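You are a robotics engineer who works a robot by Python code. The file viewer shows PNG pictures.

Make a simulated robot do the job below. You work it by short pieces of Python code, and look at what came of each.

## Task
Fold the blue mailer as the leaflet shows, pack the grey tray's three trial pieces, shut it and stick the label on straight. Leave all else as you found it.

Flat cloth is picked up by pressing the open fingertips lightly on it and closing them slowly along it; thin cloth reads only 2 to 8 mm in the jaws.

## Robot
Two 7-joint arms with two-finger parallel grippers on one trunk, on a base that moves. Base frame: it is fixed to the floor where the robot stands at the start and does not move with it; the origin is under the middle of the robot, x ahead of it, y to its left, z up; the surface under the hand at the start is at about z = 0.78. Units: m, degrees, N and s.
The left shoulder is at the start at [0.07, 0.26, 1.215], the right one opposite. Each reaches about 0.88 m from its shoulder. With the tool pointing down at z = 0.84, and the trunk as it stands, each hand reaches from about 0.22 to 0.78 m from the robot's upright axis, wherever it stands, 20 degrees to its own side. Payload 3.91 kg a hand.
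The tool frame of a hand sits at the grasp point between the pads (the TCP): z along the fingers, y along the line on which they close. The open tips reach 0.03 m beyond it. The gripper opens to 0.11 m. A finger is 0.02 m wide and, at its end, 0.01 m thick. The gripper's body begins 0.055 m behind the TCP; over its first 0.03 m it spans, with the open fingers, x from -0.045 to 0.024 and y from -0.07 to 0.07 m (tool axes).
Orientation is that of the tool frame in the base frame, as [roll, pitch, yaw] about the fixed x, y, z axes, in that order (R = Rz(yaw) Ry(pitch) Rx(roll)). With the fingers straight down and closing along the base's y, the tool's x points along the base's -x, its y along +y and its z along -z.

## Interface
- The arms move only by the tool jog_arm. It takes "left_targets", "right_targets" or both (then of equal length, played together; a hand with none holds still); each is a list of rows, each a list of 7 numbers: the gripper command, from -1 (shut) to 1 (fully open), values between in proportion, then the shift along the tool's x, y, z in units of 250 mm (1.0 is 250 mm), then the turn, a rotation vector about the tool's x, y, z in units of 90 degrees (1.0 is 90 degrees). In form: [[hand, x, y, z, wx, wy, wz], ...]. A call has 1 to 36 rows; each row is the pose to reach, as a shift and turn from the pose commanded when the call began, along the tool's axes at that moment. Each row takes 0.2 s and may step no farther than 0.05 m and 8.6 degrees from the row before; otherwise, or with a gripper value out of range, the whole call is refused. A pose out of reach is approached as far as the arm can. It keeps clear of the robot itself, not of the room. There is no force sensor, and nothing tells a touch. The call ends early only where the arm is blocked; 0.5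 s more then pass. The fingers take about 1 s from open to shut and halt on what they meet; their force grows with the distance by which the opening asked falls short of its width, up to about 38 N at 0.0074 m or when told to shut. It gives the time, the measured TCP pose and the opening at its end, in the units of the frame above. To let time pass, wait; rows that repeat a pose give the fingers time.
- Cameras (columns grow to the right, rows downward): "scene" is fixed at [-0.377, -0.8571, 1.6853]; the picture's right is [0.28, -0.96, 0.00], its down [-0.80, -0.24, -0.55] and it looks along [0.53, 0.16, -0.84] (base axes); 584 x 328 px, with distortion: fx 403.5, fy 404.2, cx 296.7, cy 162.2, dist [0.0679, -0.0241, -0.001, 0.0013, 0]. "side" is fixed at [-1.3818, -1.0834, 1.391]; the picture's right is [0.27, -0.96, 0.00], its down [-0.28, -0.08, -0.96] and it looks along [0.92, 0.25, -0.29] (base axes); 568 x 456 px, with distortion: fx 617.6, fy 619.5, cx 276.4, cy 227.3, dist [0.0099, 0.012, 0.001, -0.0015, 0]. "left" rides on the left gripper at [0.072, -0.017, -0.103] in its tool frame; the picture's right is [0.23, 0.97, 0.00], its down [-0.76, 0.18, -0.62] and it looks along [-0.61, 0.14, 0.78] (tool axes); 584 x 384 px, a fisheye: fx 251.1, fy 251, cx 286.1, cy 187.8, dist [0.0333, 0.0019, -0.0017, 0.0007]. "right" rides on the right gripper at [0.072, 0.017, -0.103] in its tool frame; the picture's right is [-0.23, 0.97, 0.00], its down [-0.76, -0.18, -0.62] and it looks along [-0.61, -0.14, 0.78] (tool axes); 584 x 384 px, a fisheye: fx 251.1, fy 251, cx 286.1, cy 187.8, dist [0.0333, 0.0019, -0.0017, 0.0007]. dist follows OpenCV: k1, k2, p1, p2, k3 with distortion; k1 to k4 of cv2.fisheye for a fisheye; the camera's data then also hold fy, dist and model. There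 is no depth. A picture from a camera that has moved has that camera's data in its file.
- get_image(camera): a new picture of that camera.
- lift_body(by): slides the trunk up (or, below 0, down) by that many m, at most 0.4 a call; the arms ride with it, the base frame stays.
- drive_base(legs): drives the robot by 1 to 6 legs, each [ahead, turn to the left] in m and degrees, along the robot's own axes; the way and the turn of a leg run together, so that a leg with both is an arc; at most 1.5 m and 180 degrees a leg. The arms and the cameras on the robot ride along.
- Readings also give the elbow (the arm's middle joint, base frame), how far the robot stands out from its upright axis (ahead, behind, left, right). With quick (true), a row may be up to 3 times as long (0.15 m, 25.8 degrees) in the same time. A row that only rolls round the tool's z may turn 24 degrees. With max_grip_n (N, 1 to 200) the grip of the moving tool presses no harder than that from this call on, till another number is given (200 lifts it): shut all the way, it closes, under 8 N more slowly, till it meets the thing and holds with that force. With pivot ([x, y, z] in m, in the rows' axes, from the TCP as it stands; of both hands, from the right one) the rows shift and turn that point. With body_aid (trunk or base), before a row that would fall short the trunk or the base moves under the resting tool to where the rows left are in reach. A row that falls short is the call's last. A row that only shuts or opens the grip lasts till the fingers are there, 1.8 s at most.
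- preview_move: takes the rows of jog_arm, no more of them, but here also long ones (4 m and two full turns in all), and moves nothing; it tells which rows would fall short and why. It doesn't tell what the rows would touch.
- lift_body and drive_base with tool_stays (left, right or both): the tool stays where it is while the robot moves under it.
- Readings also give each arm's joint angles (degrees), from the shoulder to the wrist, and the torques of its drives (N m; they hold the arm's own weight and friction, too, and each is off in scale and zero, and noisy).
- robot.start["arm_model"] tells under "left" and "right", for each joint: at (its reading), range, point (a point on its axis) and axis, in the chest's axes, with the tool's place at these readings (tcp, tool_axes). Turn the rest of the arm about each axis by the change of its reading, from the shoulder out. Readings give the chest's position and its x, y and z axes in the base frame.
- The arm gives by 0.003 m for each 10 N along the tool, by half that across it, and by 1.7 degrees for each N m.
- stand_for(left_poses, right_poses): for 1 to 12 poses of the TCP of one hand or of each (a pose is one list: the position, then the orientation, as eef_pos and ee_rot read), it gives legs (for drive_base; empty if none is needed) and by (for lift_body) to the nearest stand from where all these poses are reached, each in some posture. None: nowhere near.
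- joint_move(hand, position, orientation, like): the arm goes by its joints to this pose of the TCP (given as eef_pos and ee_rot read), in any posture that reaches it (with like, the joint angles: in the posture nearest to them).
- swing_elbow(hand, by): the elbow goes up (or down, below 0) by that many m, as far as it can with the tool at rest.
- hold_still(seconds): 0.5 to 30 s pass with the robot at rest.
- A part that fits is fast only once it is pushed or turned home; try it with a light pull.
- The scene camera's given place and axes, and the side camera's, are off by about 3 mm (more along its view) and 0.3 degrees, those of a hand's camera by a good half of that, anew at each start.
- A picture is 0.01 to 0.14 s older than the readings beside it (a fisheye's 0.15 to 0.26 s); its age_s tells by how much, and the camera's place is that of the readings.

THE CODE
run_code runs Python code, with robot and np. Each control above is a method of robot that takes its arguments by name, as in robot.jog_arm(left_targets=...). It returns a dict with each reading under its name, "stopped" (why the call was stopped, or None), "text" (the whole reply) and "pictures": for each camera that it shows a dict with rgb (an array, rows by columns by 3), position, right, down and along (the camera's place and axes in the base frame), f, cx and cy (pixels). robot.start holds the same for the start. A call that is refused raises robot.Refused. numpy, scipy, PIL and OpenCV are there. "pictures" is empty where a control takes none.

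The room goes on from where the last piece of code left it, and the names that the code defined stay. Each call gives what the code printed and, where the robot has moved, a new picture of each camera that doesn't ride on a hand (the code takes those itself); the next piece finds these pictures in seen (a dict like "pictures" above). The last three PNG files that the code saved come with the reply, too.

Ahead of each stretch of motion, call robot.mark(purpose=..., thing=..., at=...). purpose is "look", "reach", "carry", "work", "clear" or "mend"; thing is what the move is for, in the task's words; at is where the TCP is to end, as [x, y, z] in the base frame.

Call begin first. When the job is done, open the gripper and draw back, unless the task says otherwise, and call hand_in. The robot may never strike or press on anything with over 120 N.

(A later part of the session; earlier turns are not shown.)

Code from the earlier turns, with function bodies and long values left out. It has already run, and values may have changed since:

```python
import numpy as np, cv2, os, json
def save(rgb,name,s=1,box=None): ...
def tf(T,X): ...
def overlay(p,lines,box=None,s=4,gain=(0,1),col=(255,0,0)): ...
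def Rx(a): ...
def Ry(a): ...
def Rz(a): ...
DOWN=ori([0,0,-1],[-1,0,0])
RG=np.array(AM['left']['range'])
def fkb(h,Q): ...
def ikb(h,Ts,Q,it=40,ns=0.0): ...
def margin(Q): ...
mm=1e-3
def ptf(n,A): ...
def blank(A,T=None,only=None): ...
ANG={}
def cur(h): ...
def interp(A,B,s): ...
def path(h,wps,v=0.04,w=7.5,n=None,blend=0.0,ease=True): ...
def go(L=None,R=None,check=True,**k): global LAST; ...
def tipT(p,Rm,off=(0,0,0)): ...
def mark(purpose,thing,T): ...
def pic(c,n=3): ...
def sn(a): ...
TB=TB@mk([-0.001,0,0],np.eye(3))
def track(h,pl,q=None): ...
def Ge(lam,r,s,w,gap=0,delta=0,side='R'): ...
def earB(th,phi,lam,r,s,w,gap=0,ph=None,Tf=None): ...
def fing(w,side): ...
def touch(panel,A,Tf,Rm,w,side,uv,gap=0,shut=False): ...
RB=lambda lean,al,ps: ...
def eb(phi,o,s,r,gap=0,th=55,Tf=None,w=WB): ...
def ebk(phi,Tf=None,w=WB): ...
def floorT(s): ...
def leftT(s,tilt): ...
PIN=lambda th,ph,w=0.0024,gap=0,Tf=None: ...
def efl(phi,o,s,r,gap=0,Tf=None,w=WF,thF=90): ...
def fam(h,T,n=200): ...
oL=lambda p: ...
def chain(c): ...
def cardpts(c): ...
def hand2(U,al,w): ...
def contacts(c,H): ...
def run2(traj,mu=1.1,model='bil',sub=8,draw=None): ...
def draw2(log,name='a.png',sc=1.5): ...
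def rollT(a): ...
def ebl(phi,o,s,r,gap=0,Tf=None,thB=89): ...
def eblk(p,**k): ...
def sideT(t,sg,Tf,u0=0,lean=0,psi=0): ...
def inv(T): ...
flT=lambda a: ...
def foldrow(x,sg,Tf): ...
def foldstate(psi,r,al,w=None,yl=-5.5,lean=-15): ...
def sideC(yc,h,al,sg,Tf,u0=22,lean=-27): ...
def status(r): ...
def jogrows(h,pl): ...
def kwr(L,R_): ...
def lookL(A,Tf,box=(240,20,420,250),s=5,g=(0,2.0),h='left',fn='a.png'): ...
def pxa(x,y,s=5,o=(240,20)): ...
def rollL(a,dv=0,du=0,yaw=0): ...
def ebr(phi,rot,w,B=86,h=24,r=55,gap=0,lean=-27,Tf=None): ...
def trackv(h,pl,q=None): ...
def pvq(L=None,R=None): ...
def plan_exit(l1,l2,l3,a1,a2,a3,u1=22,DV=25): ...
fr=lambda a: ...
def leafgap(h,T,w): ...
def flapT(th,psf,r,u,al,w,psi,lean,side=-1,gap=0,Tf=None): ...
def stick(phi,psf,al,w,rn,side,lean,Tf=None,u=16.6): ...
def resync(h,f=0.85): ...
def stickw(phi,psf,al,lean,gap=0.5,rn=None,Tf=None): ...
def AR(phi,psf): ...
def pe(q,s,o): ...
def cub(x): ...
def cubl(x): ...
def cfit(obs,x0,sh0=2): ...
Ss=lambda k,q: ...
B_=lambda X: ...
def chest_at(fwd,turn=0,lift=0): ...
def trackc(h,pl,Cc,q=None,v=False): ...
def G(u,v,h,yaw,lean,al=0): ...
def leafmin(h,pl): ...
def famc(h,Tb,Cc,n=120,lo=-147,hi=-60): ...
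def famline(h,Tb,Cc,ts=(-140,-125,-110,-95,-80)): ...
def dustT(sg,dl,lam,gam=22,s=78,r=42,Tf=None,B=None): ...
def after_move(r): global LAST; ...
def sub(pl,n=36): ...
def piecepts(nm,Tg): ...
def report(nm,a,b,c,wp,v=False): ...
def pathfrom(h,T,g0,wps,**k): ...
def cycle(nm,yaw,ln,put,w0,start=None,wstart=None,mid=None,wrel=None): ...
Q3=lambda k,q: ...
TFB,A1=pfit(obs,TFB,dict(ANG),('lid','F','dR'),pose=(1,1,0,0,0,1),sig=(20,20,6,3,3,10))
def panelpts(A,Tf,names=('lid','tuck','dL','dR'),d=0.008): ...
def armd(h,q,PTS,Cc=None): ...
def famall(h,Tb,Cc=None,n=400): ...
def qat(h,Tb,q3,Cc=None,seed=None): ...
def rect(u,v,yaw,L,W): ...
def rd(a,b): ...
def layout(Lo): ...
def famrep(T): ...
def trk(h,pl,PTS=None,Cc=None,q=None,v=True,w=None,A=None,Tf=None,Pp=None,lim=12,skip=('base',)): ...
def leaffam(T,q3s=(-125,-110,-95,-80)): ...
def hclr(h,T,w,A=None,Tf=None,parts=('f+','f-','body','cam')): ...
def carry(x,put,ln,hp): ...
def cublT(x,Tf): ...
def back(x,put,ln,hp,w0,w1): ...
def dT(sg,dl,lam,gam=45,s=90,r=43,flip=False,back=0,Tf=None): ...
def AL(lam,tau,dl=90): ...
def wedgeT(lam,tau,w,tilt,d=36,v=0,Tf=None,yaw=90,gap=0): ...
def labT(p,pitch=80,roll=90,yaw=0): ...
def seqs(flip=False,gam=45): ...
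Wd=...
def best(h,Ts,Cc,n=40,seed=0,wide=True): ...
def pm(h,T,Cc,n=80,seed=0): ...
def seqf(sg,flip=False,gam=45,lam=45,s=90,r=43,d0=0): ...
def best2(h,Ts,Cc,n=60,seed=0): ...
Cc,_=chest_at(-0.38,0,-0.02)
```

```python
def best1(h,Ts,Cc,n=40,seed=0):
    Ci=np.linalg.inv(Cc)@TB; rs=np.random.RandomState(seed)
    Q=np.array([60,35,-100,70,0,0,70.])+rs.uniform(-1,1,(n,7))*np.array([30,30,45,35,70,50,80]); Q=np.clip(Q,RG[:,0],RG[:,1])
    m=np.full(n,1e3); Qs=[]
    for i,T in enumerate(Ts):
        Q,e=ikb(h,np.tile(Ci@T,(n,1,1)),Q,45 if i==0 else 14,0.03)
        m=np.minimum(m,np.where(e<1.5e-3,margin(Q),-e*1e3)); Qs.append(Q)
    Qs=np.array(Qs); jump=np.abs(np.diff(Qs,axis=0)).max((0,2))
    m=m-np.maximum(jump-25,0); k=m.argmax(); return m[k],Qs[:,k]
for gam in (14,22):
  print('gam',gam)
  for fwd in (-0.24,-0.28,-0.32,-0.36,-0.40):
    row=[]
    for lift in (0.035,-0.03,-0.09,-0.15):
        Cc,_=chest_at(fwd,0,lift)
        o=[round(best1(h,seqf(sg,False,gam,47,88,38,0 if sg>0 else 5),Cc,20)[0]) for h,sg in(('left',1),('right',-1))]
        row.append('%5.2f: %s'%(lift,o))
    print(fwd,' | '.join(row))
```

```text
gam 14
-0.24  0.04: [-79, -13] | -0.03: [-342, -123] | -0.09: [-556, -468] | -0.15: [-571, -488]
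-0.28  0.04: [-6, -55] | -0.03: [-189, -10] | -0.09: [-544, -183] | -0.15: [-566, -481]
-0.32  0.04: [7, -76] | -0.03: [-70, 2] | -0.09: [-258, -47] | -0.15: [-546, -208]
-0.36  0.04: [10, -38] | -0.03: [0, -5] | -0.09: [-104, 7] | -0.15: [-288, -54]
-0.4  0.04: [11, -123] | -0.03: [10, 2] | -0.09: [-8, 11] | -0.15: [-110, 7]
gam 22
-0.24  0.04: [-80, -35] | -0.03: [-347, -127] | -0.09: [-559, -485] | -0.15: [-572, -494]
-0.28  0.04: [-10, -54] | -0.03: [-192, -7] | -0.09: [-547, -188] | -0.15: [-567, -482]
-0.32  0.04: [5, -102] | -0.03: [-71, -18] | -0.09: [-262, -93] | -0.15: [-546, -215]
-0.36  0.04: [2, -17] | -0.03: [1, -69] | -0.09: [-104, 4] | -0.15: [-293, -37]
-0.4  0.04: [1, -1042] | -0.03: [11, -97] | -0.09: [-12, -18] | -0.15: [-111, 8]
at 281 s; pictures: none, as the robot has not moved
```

```python
def virt(T,D): return inv(TB)@inv(D)@TB@T
def vprev(h,Ts,D,pre=()):
    pl=[(T,0.03) for T in pre]+[(virt(T,D),0.03) for T in Ts]
    return pvq(pl,None) if h=='left' else pvq(None,pl)
preR=[TFB@G(-12,-45,108,52,-19,2),G(-14,-150,112,56,-25,8),G(100,-220,150,70,-15,0)]
def seqp(sg,gam,lam,s=88,r=38,d0=0):
    return [dT(sg,d0,0,gam,s,r,back=55)[0]]+[dT(sg,d,0,gam,s,r)[0] for d in np.linspace(d0,93,8)]+[dT(sg,93,l,gam,s,r)[0] for l in np.linspace(0,lam,6)[1:]]+[dT(sg,93,lam,gam,s,r,back=50)[0]]
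for fwd,lift in [(-0.28,0.0),(-0.32,0.0),(-0.36,0.0),(-0.36,-0.06),(-0.40,-0.06)]:
    Cc,D=chest_at(fwd,0,lift); print(fwd,lift)
    print('  L',vprev('left',seqp(1,15,47),D)[:330])
    print('  R',vprev('right',seqp(-1,15,47,d0=7),D,preR)[:330])
```

```text
-0.28 0.0
  L left hand would fall short: row 10, 11, 12, 13, 14, 15 (row 10: joint 5, 7 at its end (1 is at the shoulder); short by 0.021 m and 9.0 degrees; another posture of the arm reaches the last pose; with body_aid the robot looks for a place from which the rows are in reach)
  R every row is in reach
-0.32 0.0
  L every row is in reach
  R right hand would fall short: row 17 (row 17: joint 3, 7 at its end (1 is at the shoulder); short by 0.004 m and 2.0 degrees; another posture of the arm reaches the last pose; with body_aid the robot looks for a place from which the rows are in reach)
-0.36 0.0
  L every row is in reach
  R every row is in reach
-0.36 -0.06
  L left hand would fall short: row 11, 12, 13 (row 11: joint 5, 7 at its end (1 is at the shoulder); short by 0.016 m and 7.0 degrees; another posture of the arm reaches the last pose; with body_aid the robot looks for a place from which the rows are in reach)
  R every row is in reach
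-0.4 -0.06
  L every row is in reach
  R every row is in reach
at 281 s; pictures: scene, side
```

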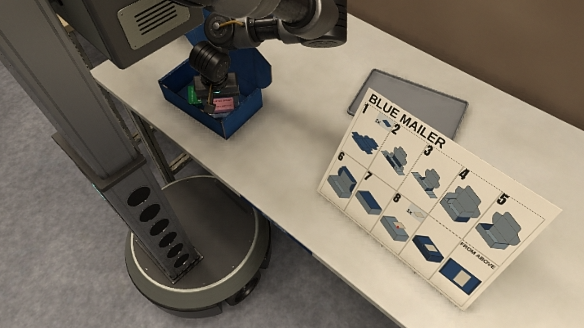

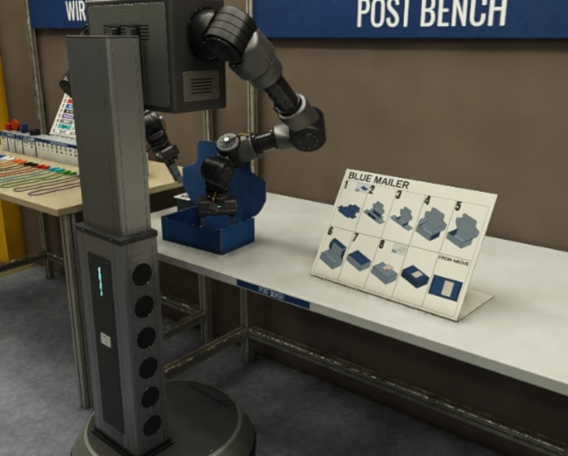

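```python
LAM=47
def wseq(lam=LAM,d=40):
    W=[wedgeT(lam,0,64,8,d,gap=25)[0],wedgeT(lam,0,64,6,d)[0],wedgeT(lam,50,64,6,d)[0],wedgeT(lam,100,52,7,d)[0],wedgeT(lam,118,41,16,d)[0],wedgeT(58,118,41,27,d)[0],wedgeT(69,118,41,38,d)[0]]
    return W+[TFB@G(-75,0,75,90,0,30)]
preR=[TFB@G(-12,-45,108,52,-19,2),G(-14,-150,112,56,-25,8)]
def short(t): return 'ok' if t.startswith('every') else t[t.find('row'):t.find('degrees')].replace(' (1 is at the shoulder)','')
for fwd in (-0.34,-0.37,-0.40):
  for lift in (0.03,-0.01,-0.05):
    Cc,D=chest_at(fwd,0,lift)
    print(fwd,lift,'| L',short(vprev('left',seqp(1,15,LAM),D)),'| R',short(vprev('right',seqp(-1,15,LAM,d0=7)+[TFB@G(-110,-90,215,30,-35,10)]+wseq(),D,preR)))
```

```text
-0.34 0.03 | L ok | R row 17, 26 (row 17: joint 3, 5 at its end; short by 0.005 m and 0.0 
-0.34 -0.01 | L ok | R row 16, 26 (row 16: joint 3 at its end; short by 0.004 m and 2.0 
-0.34 -0.05 | L row 10, 11, 12, 13, 14, 15 (row 10: joint 5, 7 at its end; short by 0.006 m and 2.0  | R row 18, 26 (row 18: joint 3, 7 at its end; short by 0.065 m and 33.0 
-0.37 0.03 | L ok | R row 26 (row 26: joint 2 at its end; short by 0.007 m and 19.0 
-0.37 -0.01 | L ok | R row 26 (row 26: joint 2, 3 at its end; short by 0.006 m and 14.0 
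-0.37 -0.05 | L ok | R row 18, 26 (row 18: joint 3 at its end; short by 0.077 m and 38.0 
-0.4 0.03 | L ok | R row 4, 26 (row 4: joint 3 at its end; short by 0.019 m and 0.0 
-0.4 -0.01 | L ok | R row 26 (row 26: joint 2, 3 at its end; short by 0.008 m and 19.0 
-0.4 -0.05 | L ok | R row 26 (row 26: joint 2, 3 at its end; short by 0.007 m and 16.0
at 281 s; pictures: scene, side
```

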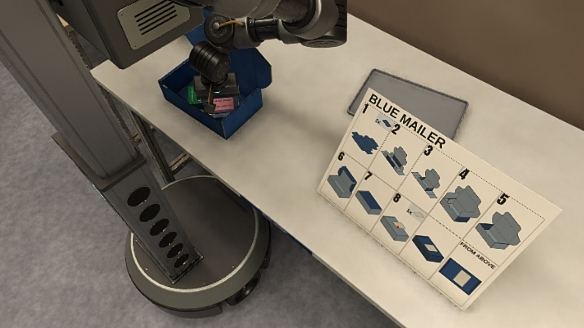

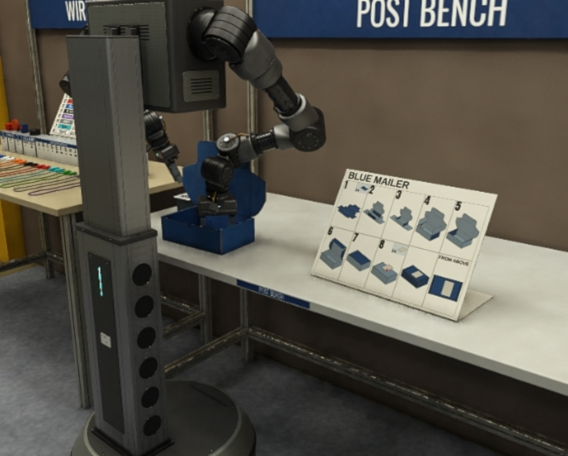

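```python
def wedgeT(lam,tau,w,tilt,d=40,v=0,Tf=None,yaw=90,gap=0,side=0):
    Tf=TFB if Tf is None else Tf; A=AL(lam,tau); Tt=ptf('tuck',A)
    Rm=Ry(-tilt)@Rx(side)@Rz(yaw)@DOWN; yn=Rm[:,1]*(-1 if Rm[0,1]>0 else 1)
    n=-Tt[:3,2]
    xl=Rm[:,0]*(1 if Rm[:,0]@n<0 else -1)*10*(abs(side)>0.1)   # the corner that touches
    if yn@n>0: P=tf(Tt,np.array([[299.5+d,v,0.3-gap]])*mm)[0]*1e3-yn*w/2
    else: P=tf(Tt,np.array([[299.5+d+9.5,v,0.3-gap]])*mm)[0]*1e3-yn*(w/2+9.5)
    if abs(side)>0.1: P=P-Rm[:,2]*0-(Ry(-tilt)@np.array([0,0,-1.]))*10*abs(sn(side))
    return Tf@tipT(P,Rm),A
def wseq(lam=LAM,d=40,v=0,side=0,dt=0):
    k=dict(d=d,v=v,side=side)
    return [wedgeT(lam,0,64,8,gap=25,**k)[0],wedgeT(lam,0,64,6,**k)[0],wedgeT(lam,50,64,6,**k)[0],wedgeT(lam,100,52,7,**k)[0],wedgeT(lam,118,41,16,**k)[0],wedgeT(58,118,41,27+dt/2,**k)[0],wedgeT(69,118,41,38+dt,**k)[0]]
Cc,D=chest_at(-0.375,0,0.0)
for v,side in [(0,0),(-30,0),(0,10),(-20,10),(-20,18)]:
    print(v,side,[round(pm('right',T,Cc)[0]) for T in wseq(v=v,side=side)],short(vprev('right',seqp(-1,15,LAM,d0=7)+[TFB@G(-110,-90,215,30,-35,10)]+wseq(v=v,side=side),D,preR)))
m,Q=best1('right',wseq(),Cc,80); print(m); print(Q.round(0))
m,Q=best1('right',seqf(-1,False,15,47,88,38,7),Cc,80); print(m); print(Q[::2].round(0))
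m,Q=best1('left',seqf(1,False,15,47,88,38,0),Cc,80); print(m); print(Q[::2].round(0))
```

```text
0 0 [17, 17, 18, 17, 20, 25, 33] ok
-30 0 [21, 21, 21, 21, 24, 27, 37] ok
0 10 [25, 25, 26, 25, 28, 33, 38] ok
-20 10 [27, 28, 28, 28, 31, 36, 41] ok
-20 18 [33, 34, 34, 33, 37, 42, 45] ok
16.0581835155633
[[  91.   -6. -111.   68.  -68.    1.   69.]
 [  89.   -5. -111.   69.  -68.    0.   70.]
 [  85.   -5. -113.   70.  -65.   -3.   71.]
 [  81.   -7. -115.   64.  -62.   -4.   67.]
 [  81.   -4. -115.   72.  -59.  -17.   72.]
 [  77.   -3. -118.   81.  -55.  -35.   77.]
 [  73.   -3. -123.   83.  -49.  -51.   77.]]
4.136654839284205
[[  67.    0.  -15.    8.  -61.  -57.  -26.]
 [  60.    3.  -20.   28.  -74.  -56.    7.]
 [  54.    3.  -17.   42.  -78.  -62.   28.]
 [  49.    2.  -14.   50.  -80.  -69.   44.]
 [  46.   -0.  -11.   56.  -79.  -77.   58.]
 [  43.   -3.   -9.   60.  -74.  -84.   67.]
 [  41.   -5.  -11.   63.  -65.  -89.   75.]
 [  33.    6.  -31.   83.  -53.  -78.   81.]
 [  38.   22.  -66.   93.  -18.  -68.   84.]
 [  50.   23. -107.   91.   30.  -64.   78.]
 [  52.   18. -125.   91.   60.  -66.   66.]]
11.029877990683048
[[  82.   14. -115.   52.  -52.   20.   51.]
 [  80.   19. -107.   61.  -54.    8.   67.]
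 [  78.   21. -102.   69.  -56.   -3.   84.]
 [  77.   21.  -98.   73.  -59.  -11.  101.]
 [  75.   20.  -95.   75.  -63.  -19.  119.]
 [  74.   17.  -93.   74.  -68.  -24.  136.]
 [  73.   12.  -91.   70.  -73.  -28.  152.]
 [  68.   16.  -93.   85.  -69.  -47.  161.]
 [  62.   18.  -97.   93.  -57.  -67.  157.]
 [  66.   14. -121.   94.  -28.  -80.  153.]
 [  66.   11. -130.   96.  -18.  -90.  153.]]
at 281 s; pictures: scene, side
```

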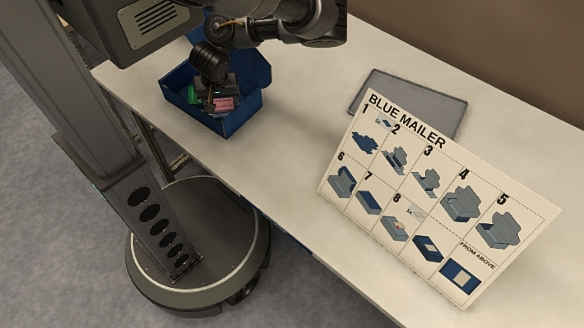

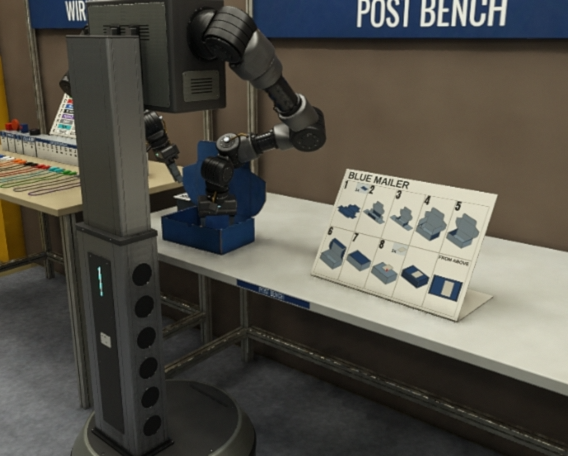

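```python
for turn in (3,6):
 for fwd in (-0.34,-0.36,-0.38,-0.40):
  for lift in (0.0,-0.04):
    Cc,D=chest_at(fwd,turn,lift)
    print(turn,fwd,lift,'| L',short(vprev('left',seqp(1,15,LAM),D)),'| R',short(vprev('right',seqp(-1,15,LAM,d0=7)+[TFB@G(-110,-90,215,30,-35,10)]+wseq(),D,preR)))
```

```text
3 -0.34 0.0 | L ok | R row 18, 19 (row 18: joint 3, 7 at its end; short by 0.08 m and 39.0 
3 -0.34 -0.04 | L row 11, 12 (row 11: joint 5, 7 at its end; short by 0.006 m and 2.0  | R row 18, 19 (row 18: joint 3, 7 at its end; short by 0.065 m and 32.0 
3 -0.36 0.0 | L ok | R row 17 (row 17: joint 3, 5 at its end; short by 0.013 m and 0.0 
3 -0.36 -0.04 | L ok | R row 18 (row 18: joint 3, 7 at its end; short by 0.071 m and 35.0 
3 -0.38 0.0 | L ok | R ok
3 -0.38 -0.04 | L ok | R row 18 (row 18: joint 3 at its end; short by 0.077 m and 38.0 
3 -0.4 0.0 | L ok | R ok
3 -0.4 -0.04 | L ok | R ok
6 -0.34 0.0 | L ok | R row 18, 19 (row 18: joint 3, 7 at its end; short by 0.071 m and 35.0 
6 -0.34 -0.04 | L ok | R row 18, 19 (row 18: joint 3, 7 at its end; short by 0.059 m and 29.0 
6 -0.36 0.0 | L ok | R row 18, 19 (row 18: joint 3, 7 at its end; short by 0.076 m and 38.0 
6 -0.36 -0.04 | L ok | R row 18 (row 18: joint 3, 7 at its end; short by 0.065 m and 32.0 
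6 -0.38 0.0 | L ok | R row 17 (row 17: joint 3, 5 at its end; short by 0.006 m and 0.0 
6 -0.38 -0.04 | L ok | R row 18 (row 18: joint 3, 7 at its end; short by 0.071 m and 35.0 
6 -0.4 0.0 | L ok | R ok
6 -0.4 -0.04 | L ok | R ok
at 281 s; pictures: scene, side
```

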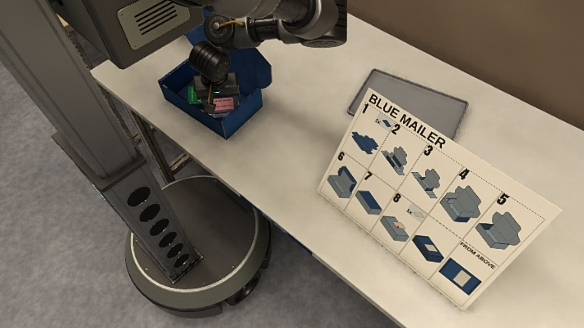

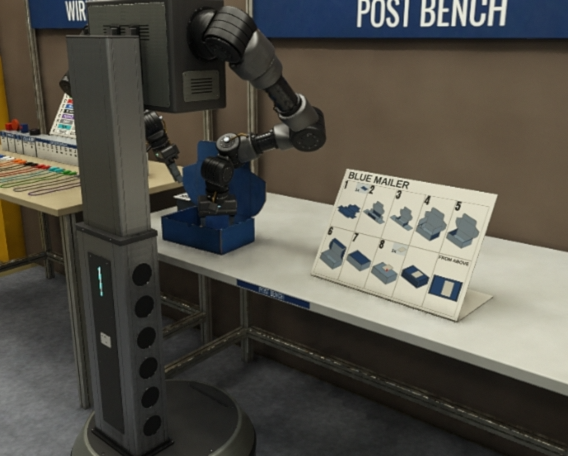

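```python
put=(-6.5,-41,47)
ex=[(TFB@G(put[0],put[1]+1,62,put[2],-15),0.082),(TFB@G(-16,-46,112,54,-20,3),0.07)]
mark('clear','soap',ex[-1][0])
r=go(None,[(cur('right'),0.082)]+pathfrom('right',cur('right'),0.082,ex,blend=.4))
pr=pic('right'); PR_pack=pr
save(overlay(pr,blank(ANG,TB@TFB),None,2.3,(0,1.3)),'a.png')
Cc,D=chest_at(-0.40,3,0)
print(B_(tf(D,(TB@cur('left'))[:3,3][None])[0]),B_(tf(D,(TB@cur('right'))[:3,3][None])[0]))
for fwd in (-0.39,-0.41,-0.43):
    Cc,D=chest_at(fwd,3,0)
    print(fwd,'| L',short(vprev('left',seqp(1,15,LAM),D)),'| R',short(vprev('right',seqp(-1,15,LAM,d0=7)+[TFB@G(-110,-90,215,30,-35,10)]+wseq(),D)))
```

```text
preview: every row is in reach
t 283.1 stopped None chest z 1.3915
  left cmd [136.9 304.4 151.5] err [-1.9  2.  -0.1] rot [0.1 0.2 0.2] w 0.0304 q [ 28.  66. -74. 130. -33. -47.  96.]
  right cmd [ -8.1 -35.5 140.2] err [-0.4 -1.8 -0.6] rot [ 0.2 -0.1  0.1] w 0.0712 q [  57.    5. -120.  131.  -72.  -64.  150.]
[-278.  331.  151.] [-405.  -16.  140.]
-0.39 | L ok | R ok
-0.41 | L ok | R ok
-0.43 | L row 2 (row 2: joint 3 at its end; short by 0.019 m and 0.0  | R row 2, 3 (row 2: joint 3 at its end; short by 0.046 m and 0.0
at 283 s; pictures: scene, side, a.png
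```

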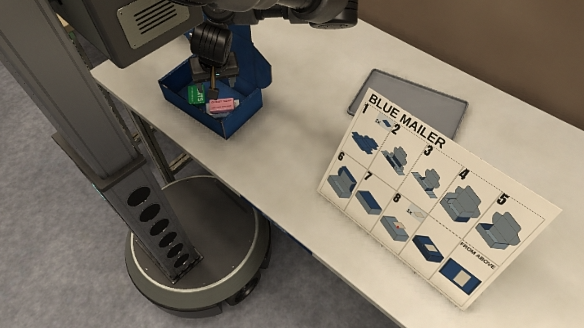

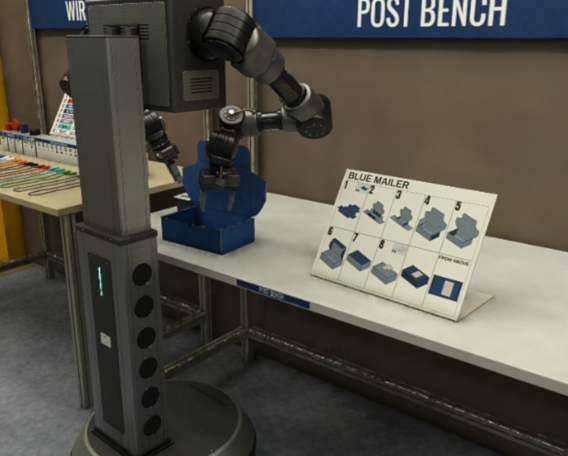

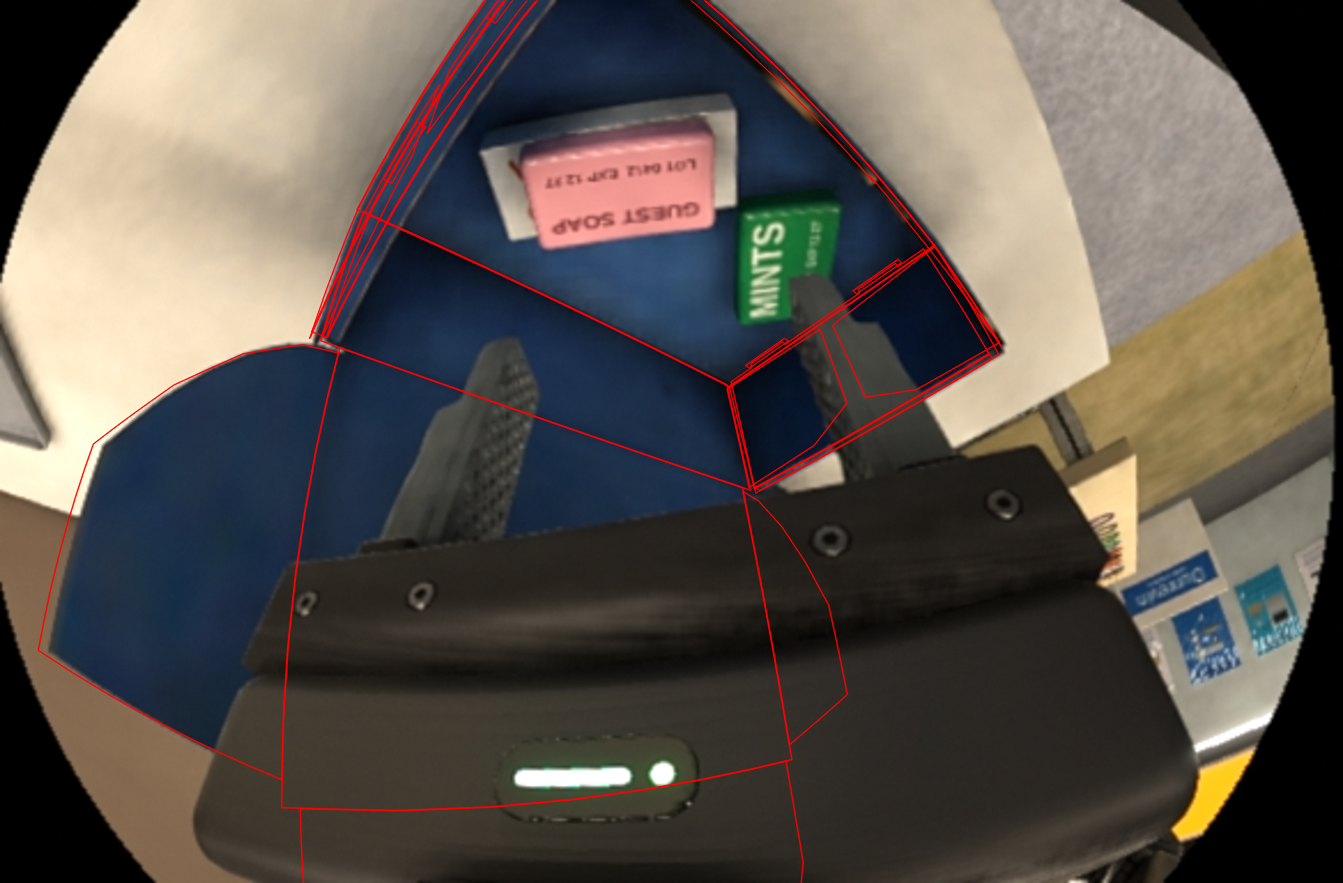

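```python
mark('reach','lid dust flaps',dT(-1,7,0,15,88,38,back=55)[0])
r=robot.drive_base(legs=[[-0.40,3]]); after_move(r)
psd,psc=pic('side'),pic('scene'); pl,pr=pic('left'),pic('right')
B=blank(ANG,TB@TFB)
save(np.hstack([overlay(psc,[],(140,0,290,150),4.5),overlay(psc,B,(140,0,290,150),4.5)]),'b.png')
save(np.hstack([overlay(psd,[],(140,130,290,280),4.5),overlay(psd,B,(140,130,290,280),4.5)]),'c.png')
```

```text
t 286.7 stopped None chest z 1.3917
  left cmd [-279.1  331.7  151.8] err [-0.8  0.4  0. ] rot [ 0.  -0.   0.1] w 0.0304 q [ 28.  66. -74. 130. -33. -47.  96.]
  right cmd [-403.9  -15.4  139.9] err [ 0.2  0.5 -0.3] rot [ 0.1 -0.   0.1] w 0.0745 q [  57.    5. -120.  131.  -72.  -64.  150.]
[-0.2336, -0.1436, -23.9] base in TB [-600.   30.    0.]
at 287 s; pictures: scene, side, b.png, c.png
```

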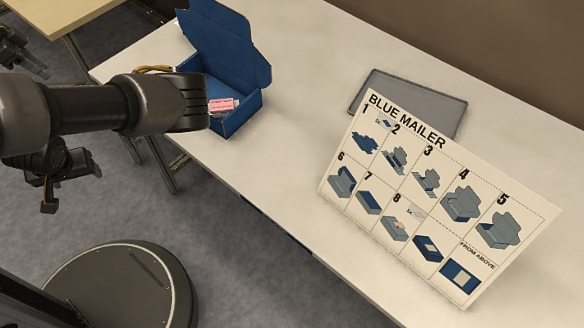

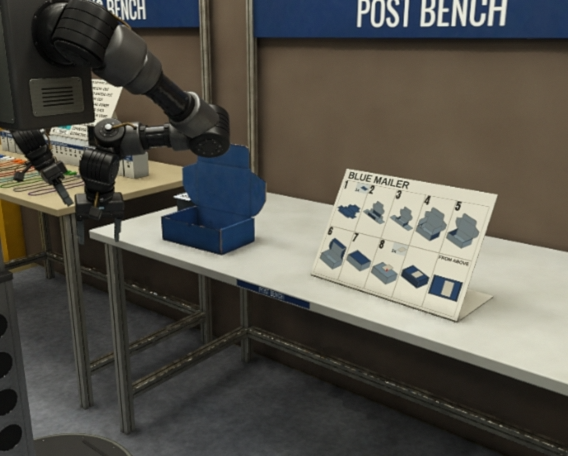

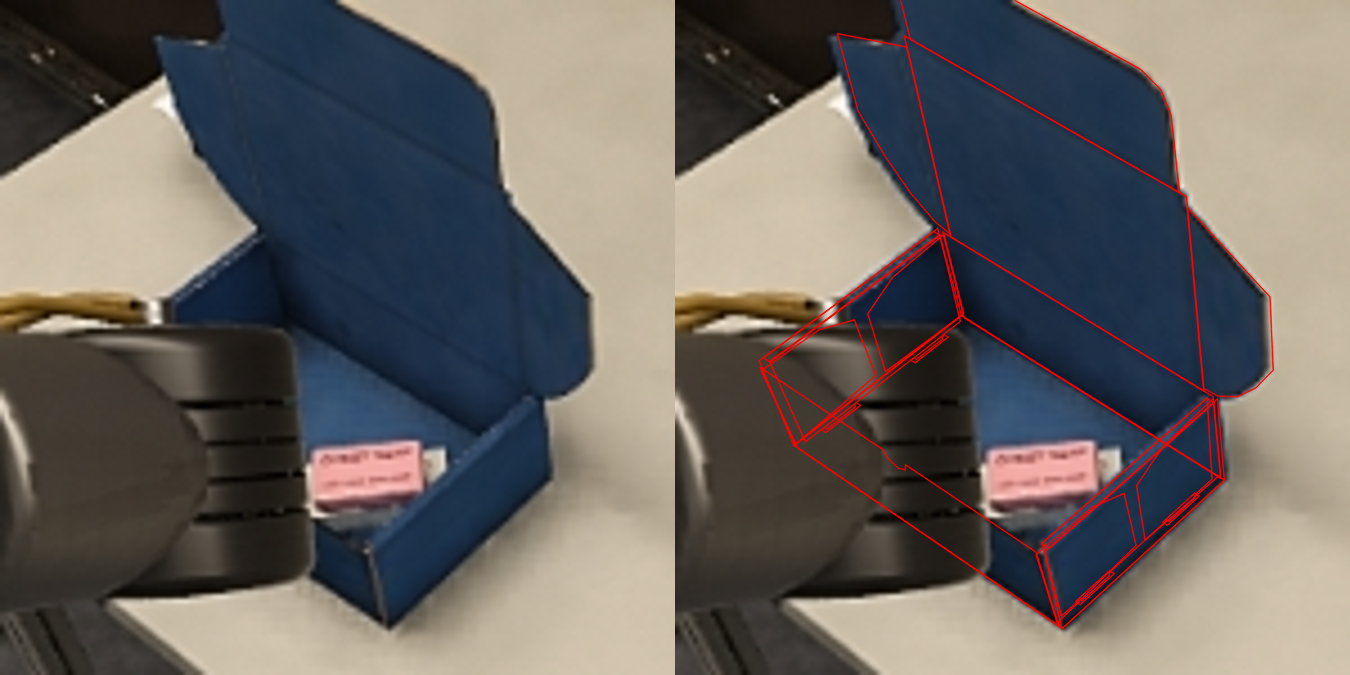

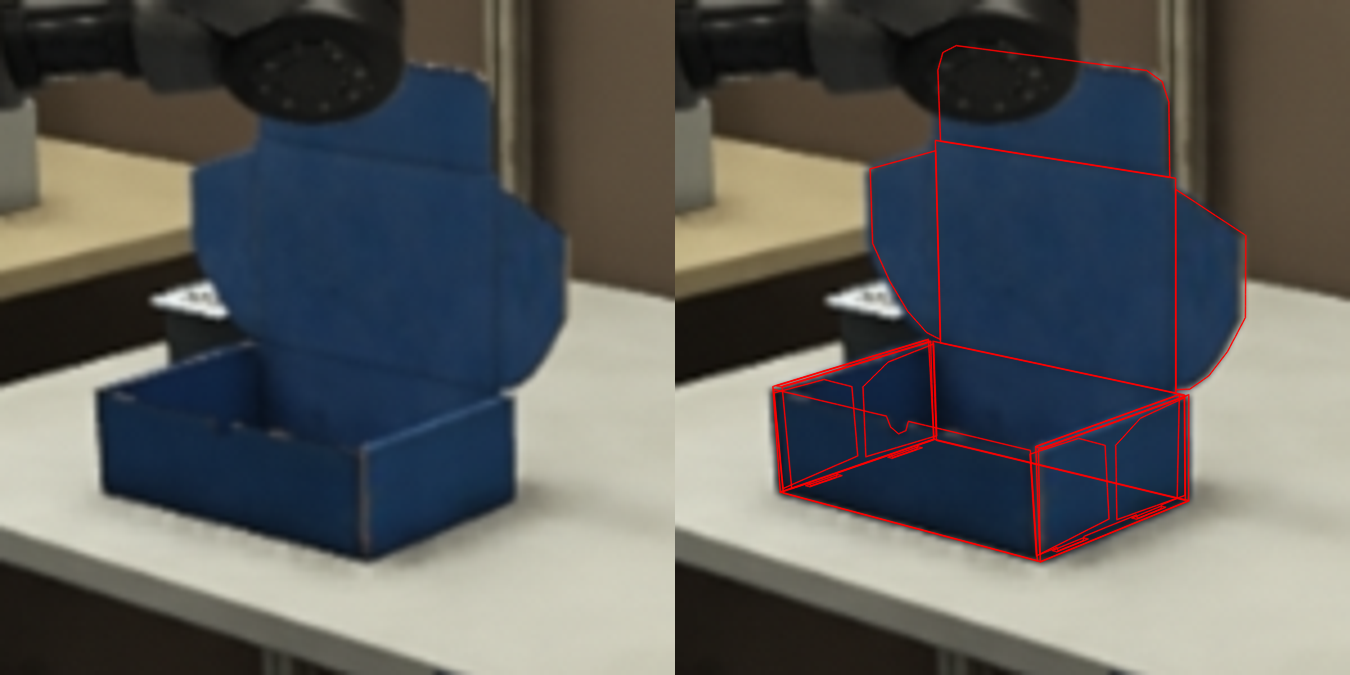

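```python
GAM,SS,RR=15,88,38
def flapseq(sg,d0,gam=None,s=None,r=None,lam=None,dl=95,n1=12,n2=7,Tf=None,l0=0):
    gam=GAM if gam is None else gam; s=SS if s is None else s; r=RR if r is None else r; lam=LAM if lam is None else lam
    return [(dT(sg,d,l0,gam,s,r,Tf=Tf)[0],0.) for d in np.linspace(d0,dl,n1+1)[1:]]+[(dT(sg,dl,l,gam,s,r,Tf=Tf)[0],0.) for l in np.linspace(l0,lam,n2+1)[1:]]
def appr(h,gam=None,s=None,r=None):
    gam=GAM if gam is None else gam; s=SS if s is None else s; r=RR if r is None else r
    sg=1 if h=='left' else -1; d0=0 if sg>0 else 7
    Tp=dT(sg,d0,0,gam+5,s+28,94)[0]; Tg=dT(sg,d0,0,gam,s,r)[0]
    mid=interp(cur(h),Tp,0.72); mid[1,3]=Tp[1,3]+sg*0.012; mid[2,3]=Tp[2,3]
    return [(mid,0.04),(Tp,0.04)],Tg,d0
for gam,s,r_ in [(15,88,38),(22,86,40),(28,86,42)]:
    o={}
    for h,sg in(('left',1),('right',-1)):
        wp,Tg,d0=appr(h,gam,s,r_); a=path(h,wp,blend=.45,v=0.045)
        full=sub(a,12)+[(Tg,.04)]+flapseq(sg,d0,gam,s,r_)+[(dT(sg,95,LAM,gam,s,r_,back=b)[0],.02) for b in (25,50)]
        o[h]=full
    print(gam,len(full),short(pvq(o['left'],None)),'|',short(pvq(None,o['right'])),'|',short(pvq(o['left'],o['right'])))
for h in ('left','right'):
    wp,Tg,d0=appr(h); a=path(h,wp,blend=.45,v=0.045); print(h,len(a)); trk(h,a+[(Tg,.04)],lim=25)
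```

```text
15 34 ok | ok | ok
22 34 ok | ok | ok
28 34 ok | ok | ok
left 10
  [-259.  325.  157.] [ 32.  64. -74. 128. -40. -45.  98.] e 0.0 m 16 lid 396 leaf 764  
  [-220.  313.  168.] [ 40.  60. -73. 124. -49. -38.  97.] e 0.0 m 20 lid 360 leaf 742  
  [-180.  300.  179.] [ 46.  56. -73. 118. -55. -32.  94.] e 0.0 m 26 lid 324 leaf 722  
  [-141.  288.  189.] [ 51.  52. -72. 112. -60. -26.  87.] e 0.0 m 24 lid 291 leaf 702  
  [-101.  275.  200.] [ 56.  47. -73. 103. -63. -20.  80.] e 0.0 m 21 lid 259 leaf 682  
  [-61. 262. 211.] [ 61.  42. -74.  93. -66. -14.  70.] e 0.0 m 18 lid 226 leaf 663  
  [-22. 251. 220.] [ 66.  36. -76.  81. -68.  -8.  60.] e 0.0 m 16 lid 197 leaf 646  
  [ 18. 245. 221.] [ 71.  29. -80.  65. -68.  -1.  46.] e 0.0 m 16 lid 177 leaf 634  
  [ 57. 240. 221.] [ 76.  19. -87.  42. -69.  10.  29.] e 0.0 m 15 lid 167 leaf 625  f+/dL:23.3
  [ 77. 238. 221.] [  79.    7. -103.   19.  -68.   29.   20.] e 0.0 m 16 lid 167 leaf 621  f+/dL:24.9
  [ 80. 180. 194.] [  78.   -3. -124.   17.  -56.   40.   38.] e 0.0 m 15 lid 90 leaf 555  f+/dL:16.2 f-/dL:20.5 body/tuck:21.3
right 14
  [-386.  -25.  144.] [  57.   11. -117.  131.  -67.  -61.  138.] e 0.0 m 13 lid 319 leaf 334  
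  [-349.  -44.  152.] [  59.   20. -112.  131.  -60.  -55.  122.] e 0.0 m 13 lid 349 leaf 328  
  [-313.  -63.  161.] [  62.   27. -108.  129.  -57.  -48.  111.] e 0.0 m 15 lid 323 leaf 335  
  [-277.  -82.  169.] [  64.   32. -106.  127.  -54.  -40.  103.] e 0.0 m 17 lid 304 leaf 350  
  [-241. -101.  178.] [  67.   36. -104.  123.  -53.  -33.   95.] e 0.0 m 21 lid 290 leaf 355  
  [-204. -120.  186.] [  69.   39. -102.  119.  -53.  -25.   88.] e 0.0 m 25 lid 281 leaf 327  
  [-168. -140.  194.] [  72.   40. -101.  113.  -53.  -18.   81.] e 0.0 m 31 lid 260 leaf 300  
  [-132. -159.  203.] [  74.   41. -100.  107.  -53.  -12.   75.] e 0.0 m 31 lid 237 leaf 271  
  [ -96. -178.  211.] [  76.   41. -100.  100.  -54.   -5.   68.] e 0.0 m 30 lid 220 leaf 238  
  [ -59. -195.  219.] [  78.   40. -100.   91.  -55.    1.   61.] e 0.0 m 29 lid 209 leaf 206  
  [ -19. -198.  221.] [  80.   35. -101.   80.  -56.    7.   54.] e 0.0 m 28 lid 190 leaf 182  
  [  23. -194.  221.] [  81.   28. -103.   65.  -57.   14.   47.] e 0.0 m 27 lid 173 leaf 165  
  [  65. -191.  221.] [  82.   19. -108.   45.  -57.   25.   38.] e 0.0 m 27 lid 164 leaf 150  f-/dR:22.8
  [  85. -189.  221.] [  82.   11. -115.   30.  -57.   36.   34.] e 0.0 m 27 lid 163 leaf 146  
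  [  90. -131.  194.] [  78.   -2. -130.   18.  -50.   44.   44.] e 0.0 m 16 lid 89 leaf 199  f+/dR:20.5 f-/dR:16.2 body/tuck:21.7
at 287 s; pictures: scene, side
```

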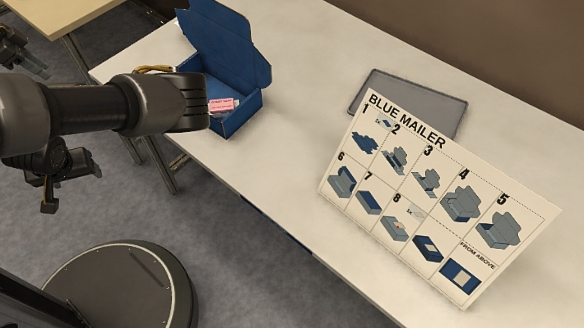

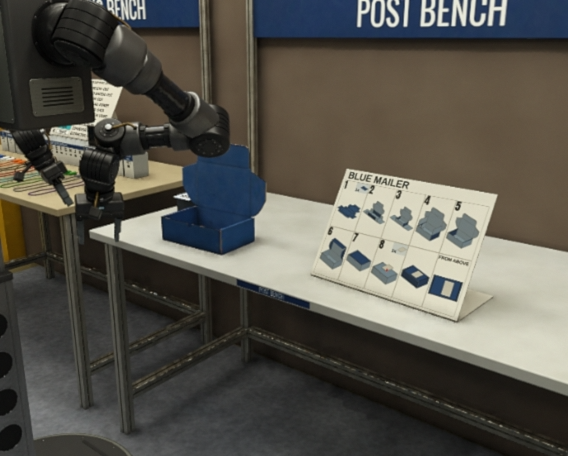

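```python
GAM,SS,RR=22,86,40
wl,TgL,_=appr('left'); wr,TgR,_=appr('right')
aL=path('left',wl,blend=.45,v=0.045,n=14); aR=path('right',wr,blend=.45,v=0.045,n=14)
mark('reach','lid dust flaps',TgR)
r=go(aL,aR,max_grip_n=200)
pl,pr,psd,psc=pic('left'),pic('right'),pic('side'),pic('scene'); B=blank(ANG,TB@TFB)
save(overlay(pl,B,None,2.5,(0,1.3)),'a.png'); save(overlay(pr,B,None,2.5,(0,1.3)),'b.png')
```

```text
preview: every row is in reach
t 290.8 stopped None chest z 1.3922
  left cmd [ 76.9 241.4 217.9] err [-0.1  0.7  0.4] rot [ 0.1  0.2 -0. ] w 0.0403 q [  78.   11. -105.   23.  -62.   36.   22.]
  right cmd [  85.2 -192.2  217.9] err [ 0.3 -1.9  0.5] rot [ 0.1 -0.3  0. ] w 0.0406 q [  80.   14. -114.   30.  -52.   41.   33.]
at 291 s; pictures: scene, side, a.png, b.png
```

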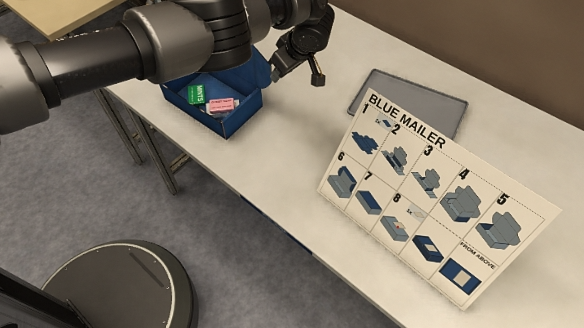

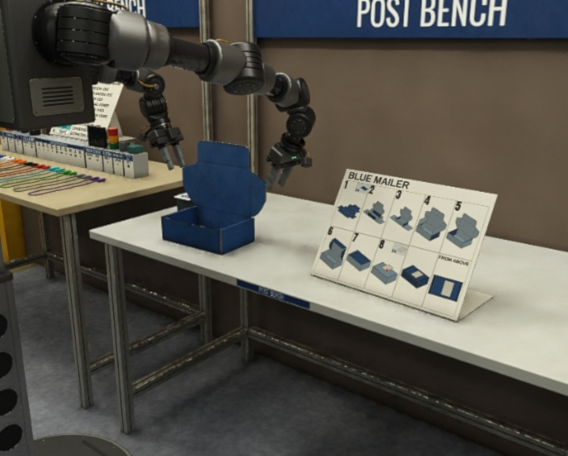

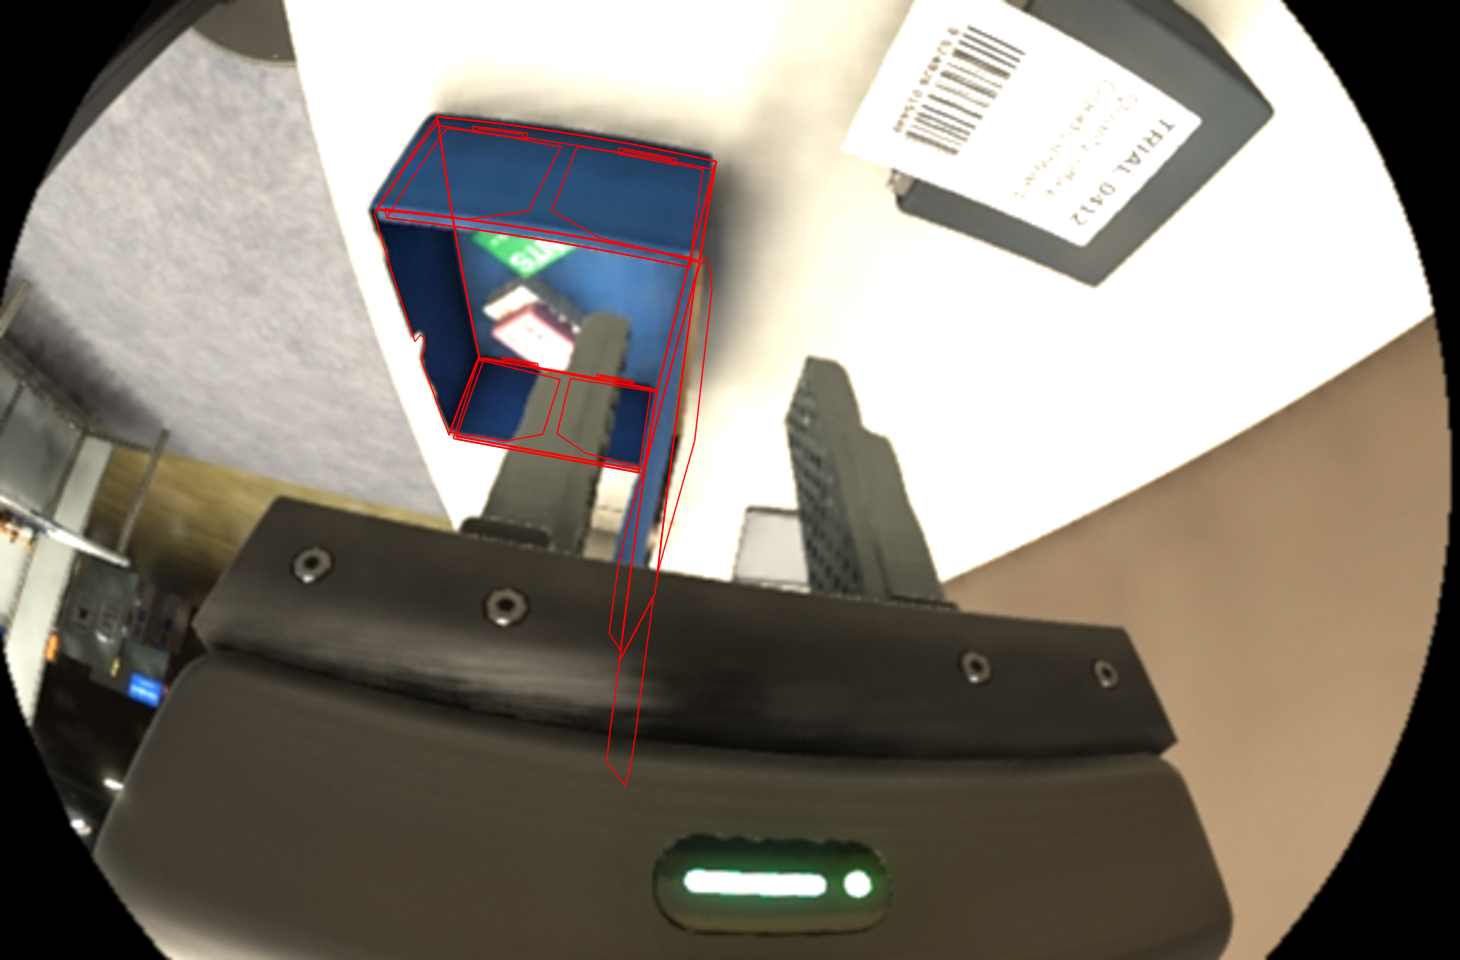

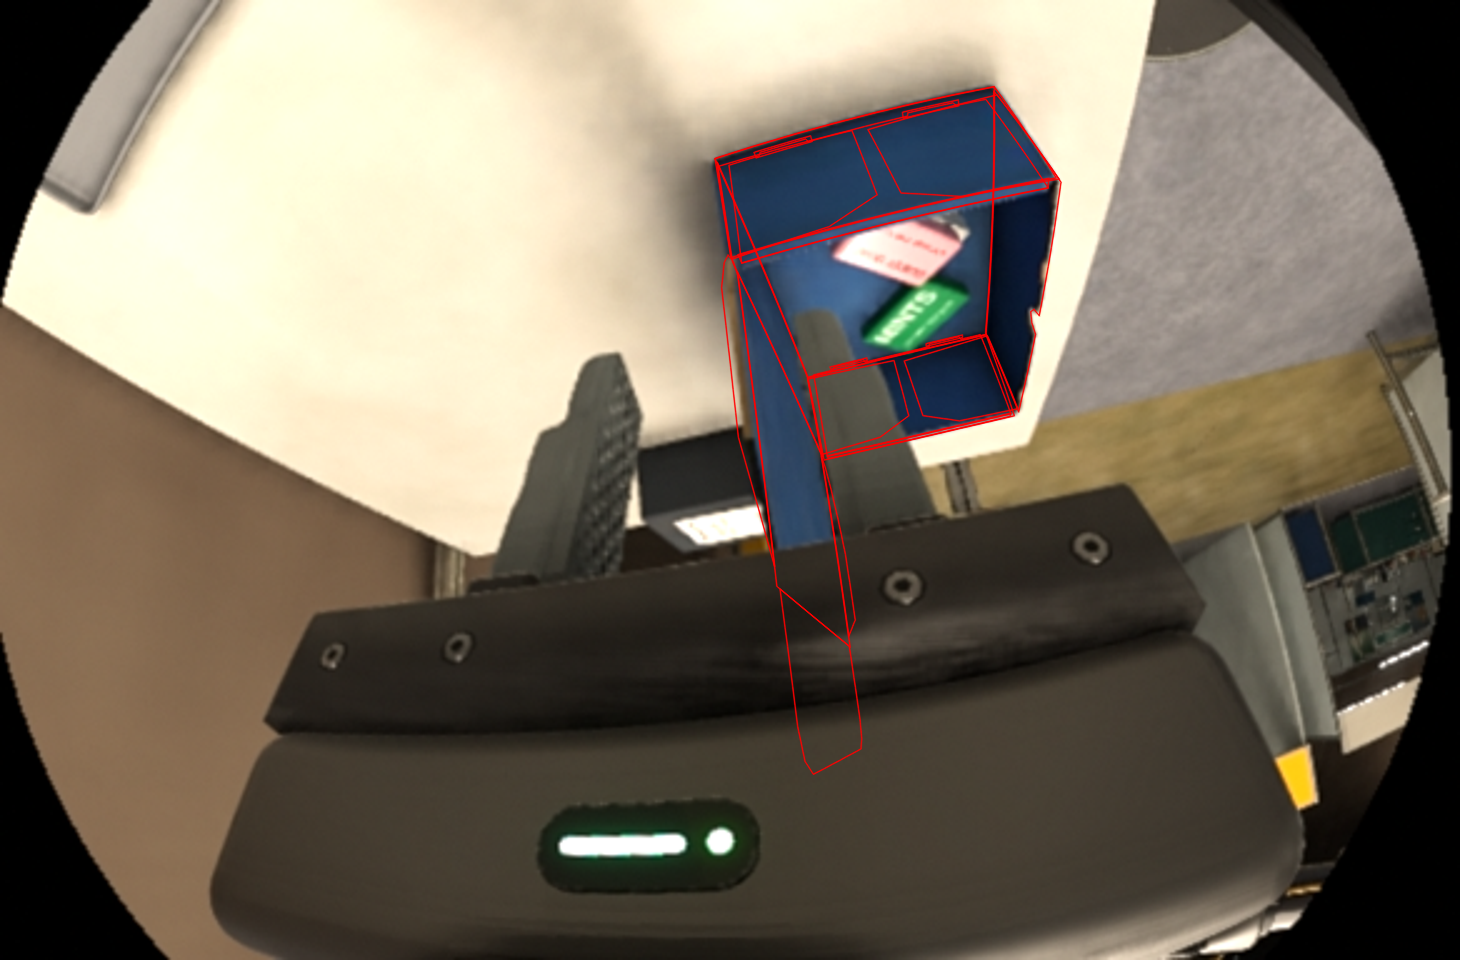

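```python
def avgpic(h,k=3):
    ims=[pic(h) for _ in range(k)]; pa=dict(ims[0]); pa['rgb']=np.mean([np.asarray(i['rgb'],float) for i in ims],0); return pa
pl,pr=avgpic('left'),avgpic('right'); PL_label3=pl
bl=(135,35,305,240); br=(275,25,445,230)
save(overlay(pl,[],bl,6,(0,1.25)),'a.png'); save(overlay(pr,[],br,6,(0,1.25)),'b.png')
save(np.hstack([overlay(pl,B,bl,4.5,(0,1.25)),overlay(pr,B,br,4.5,(0,1.25))]),'c.png')
```

```text
at 291 s; pictures: a.png, b.png, c.png
```

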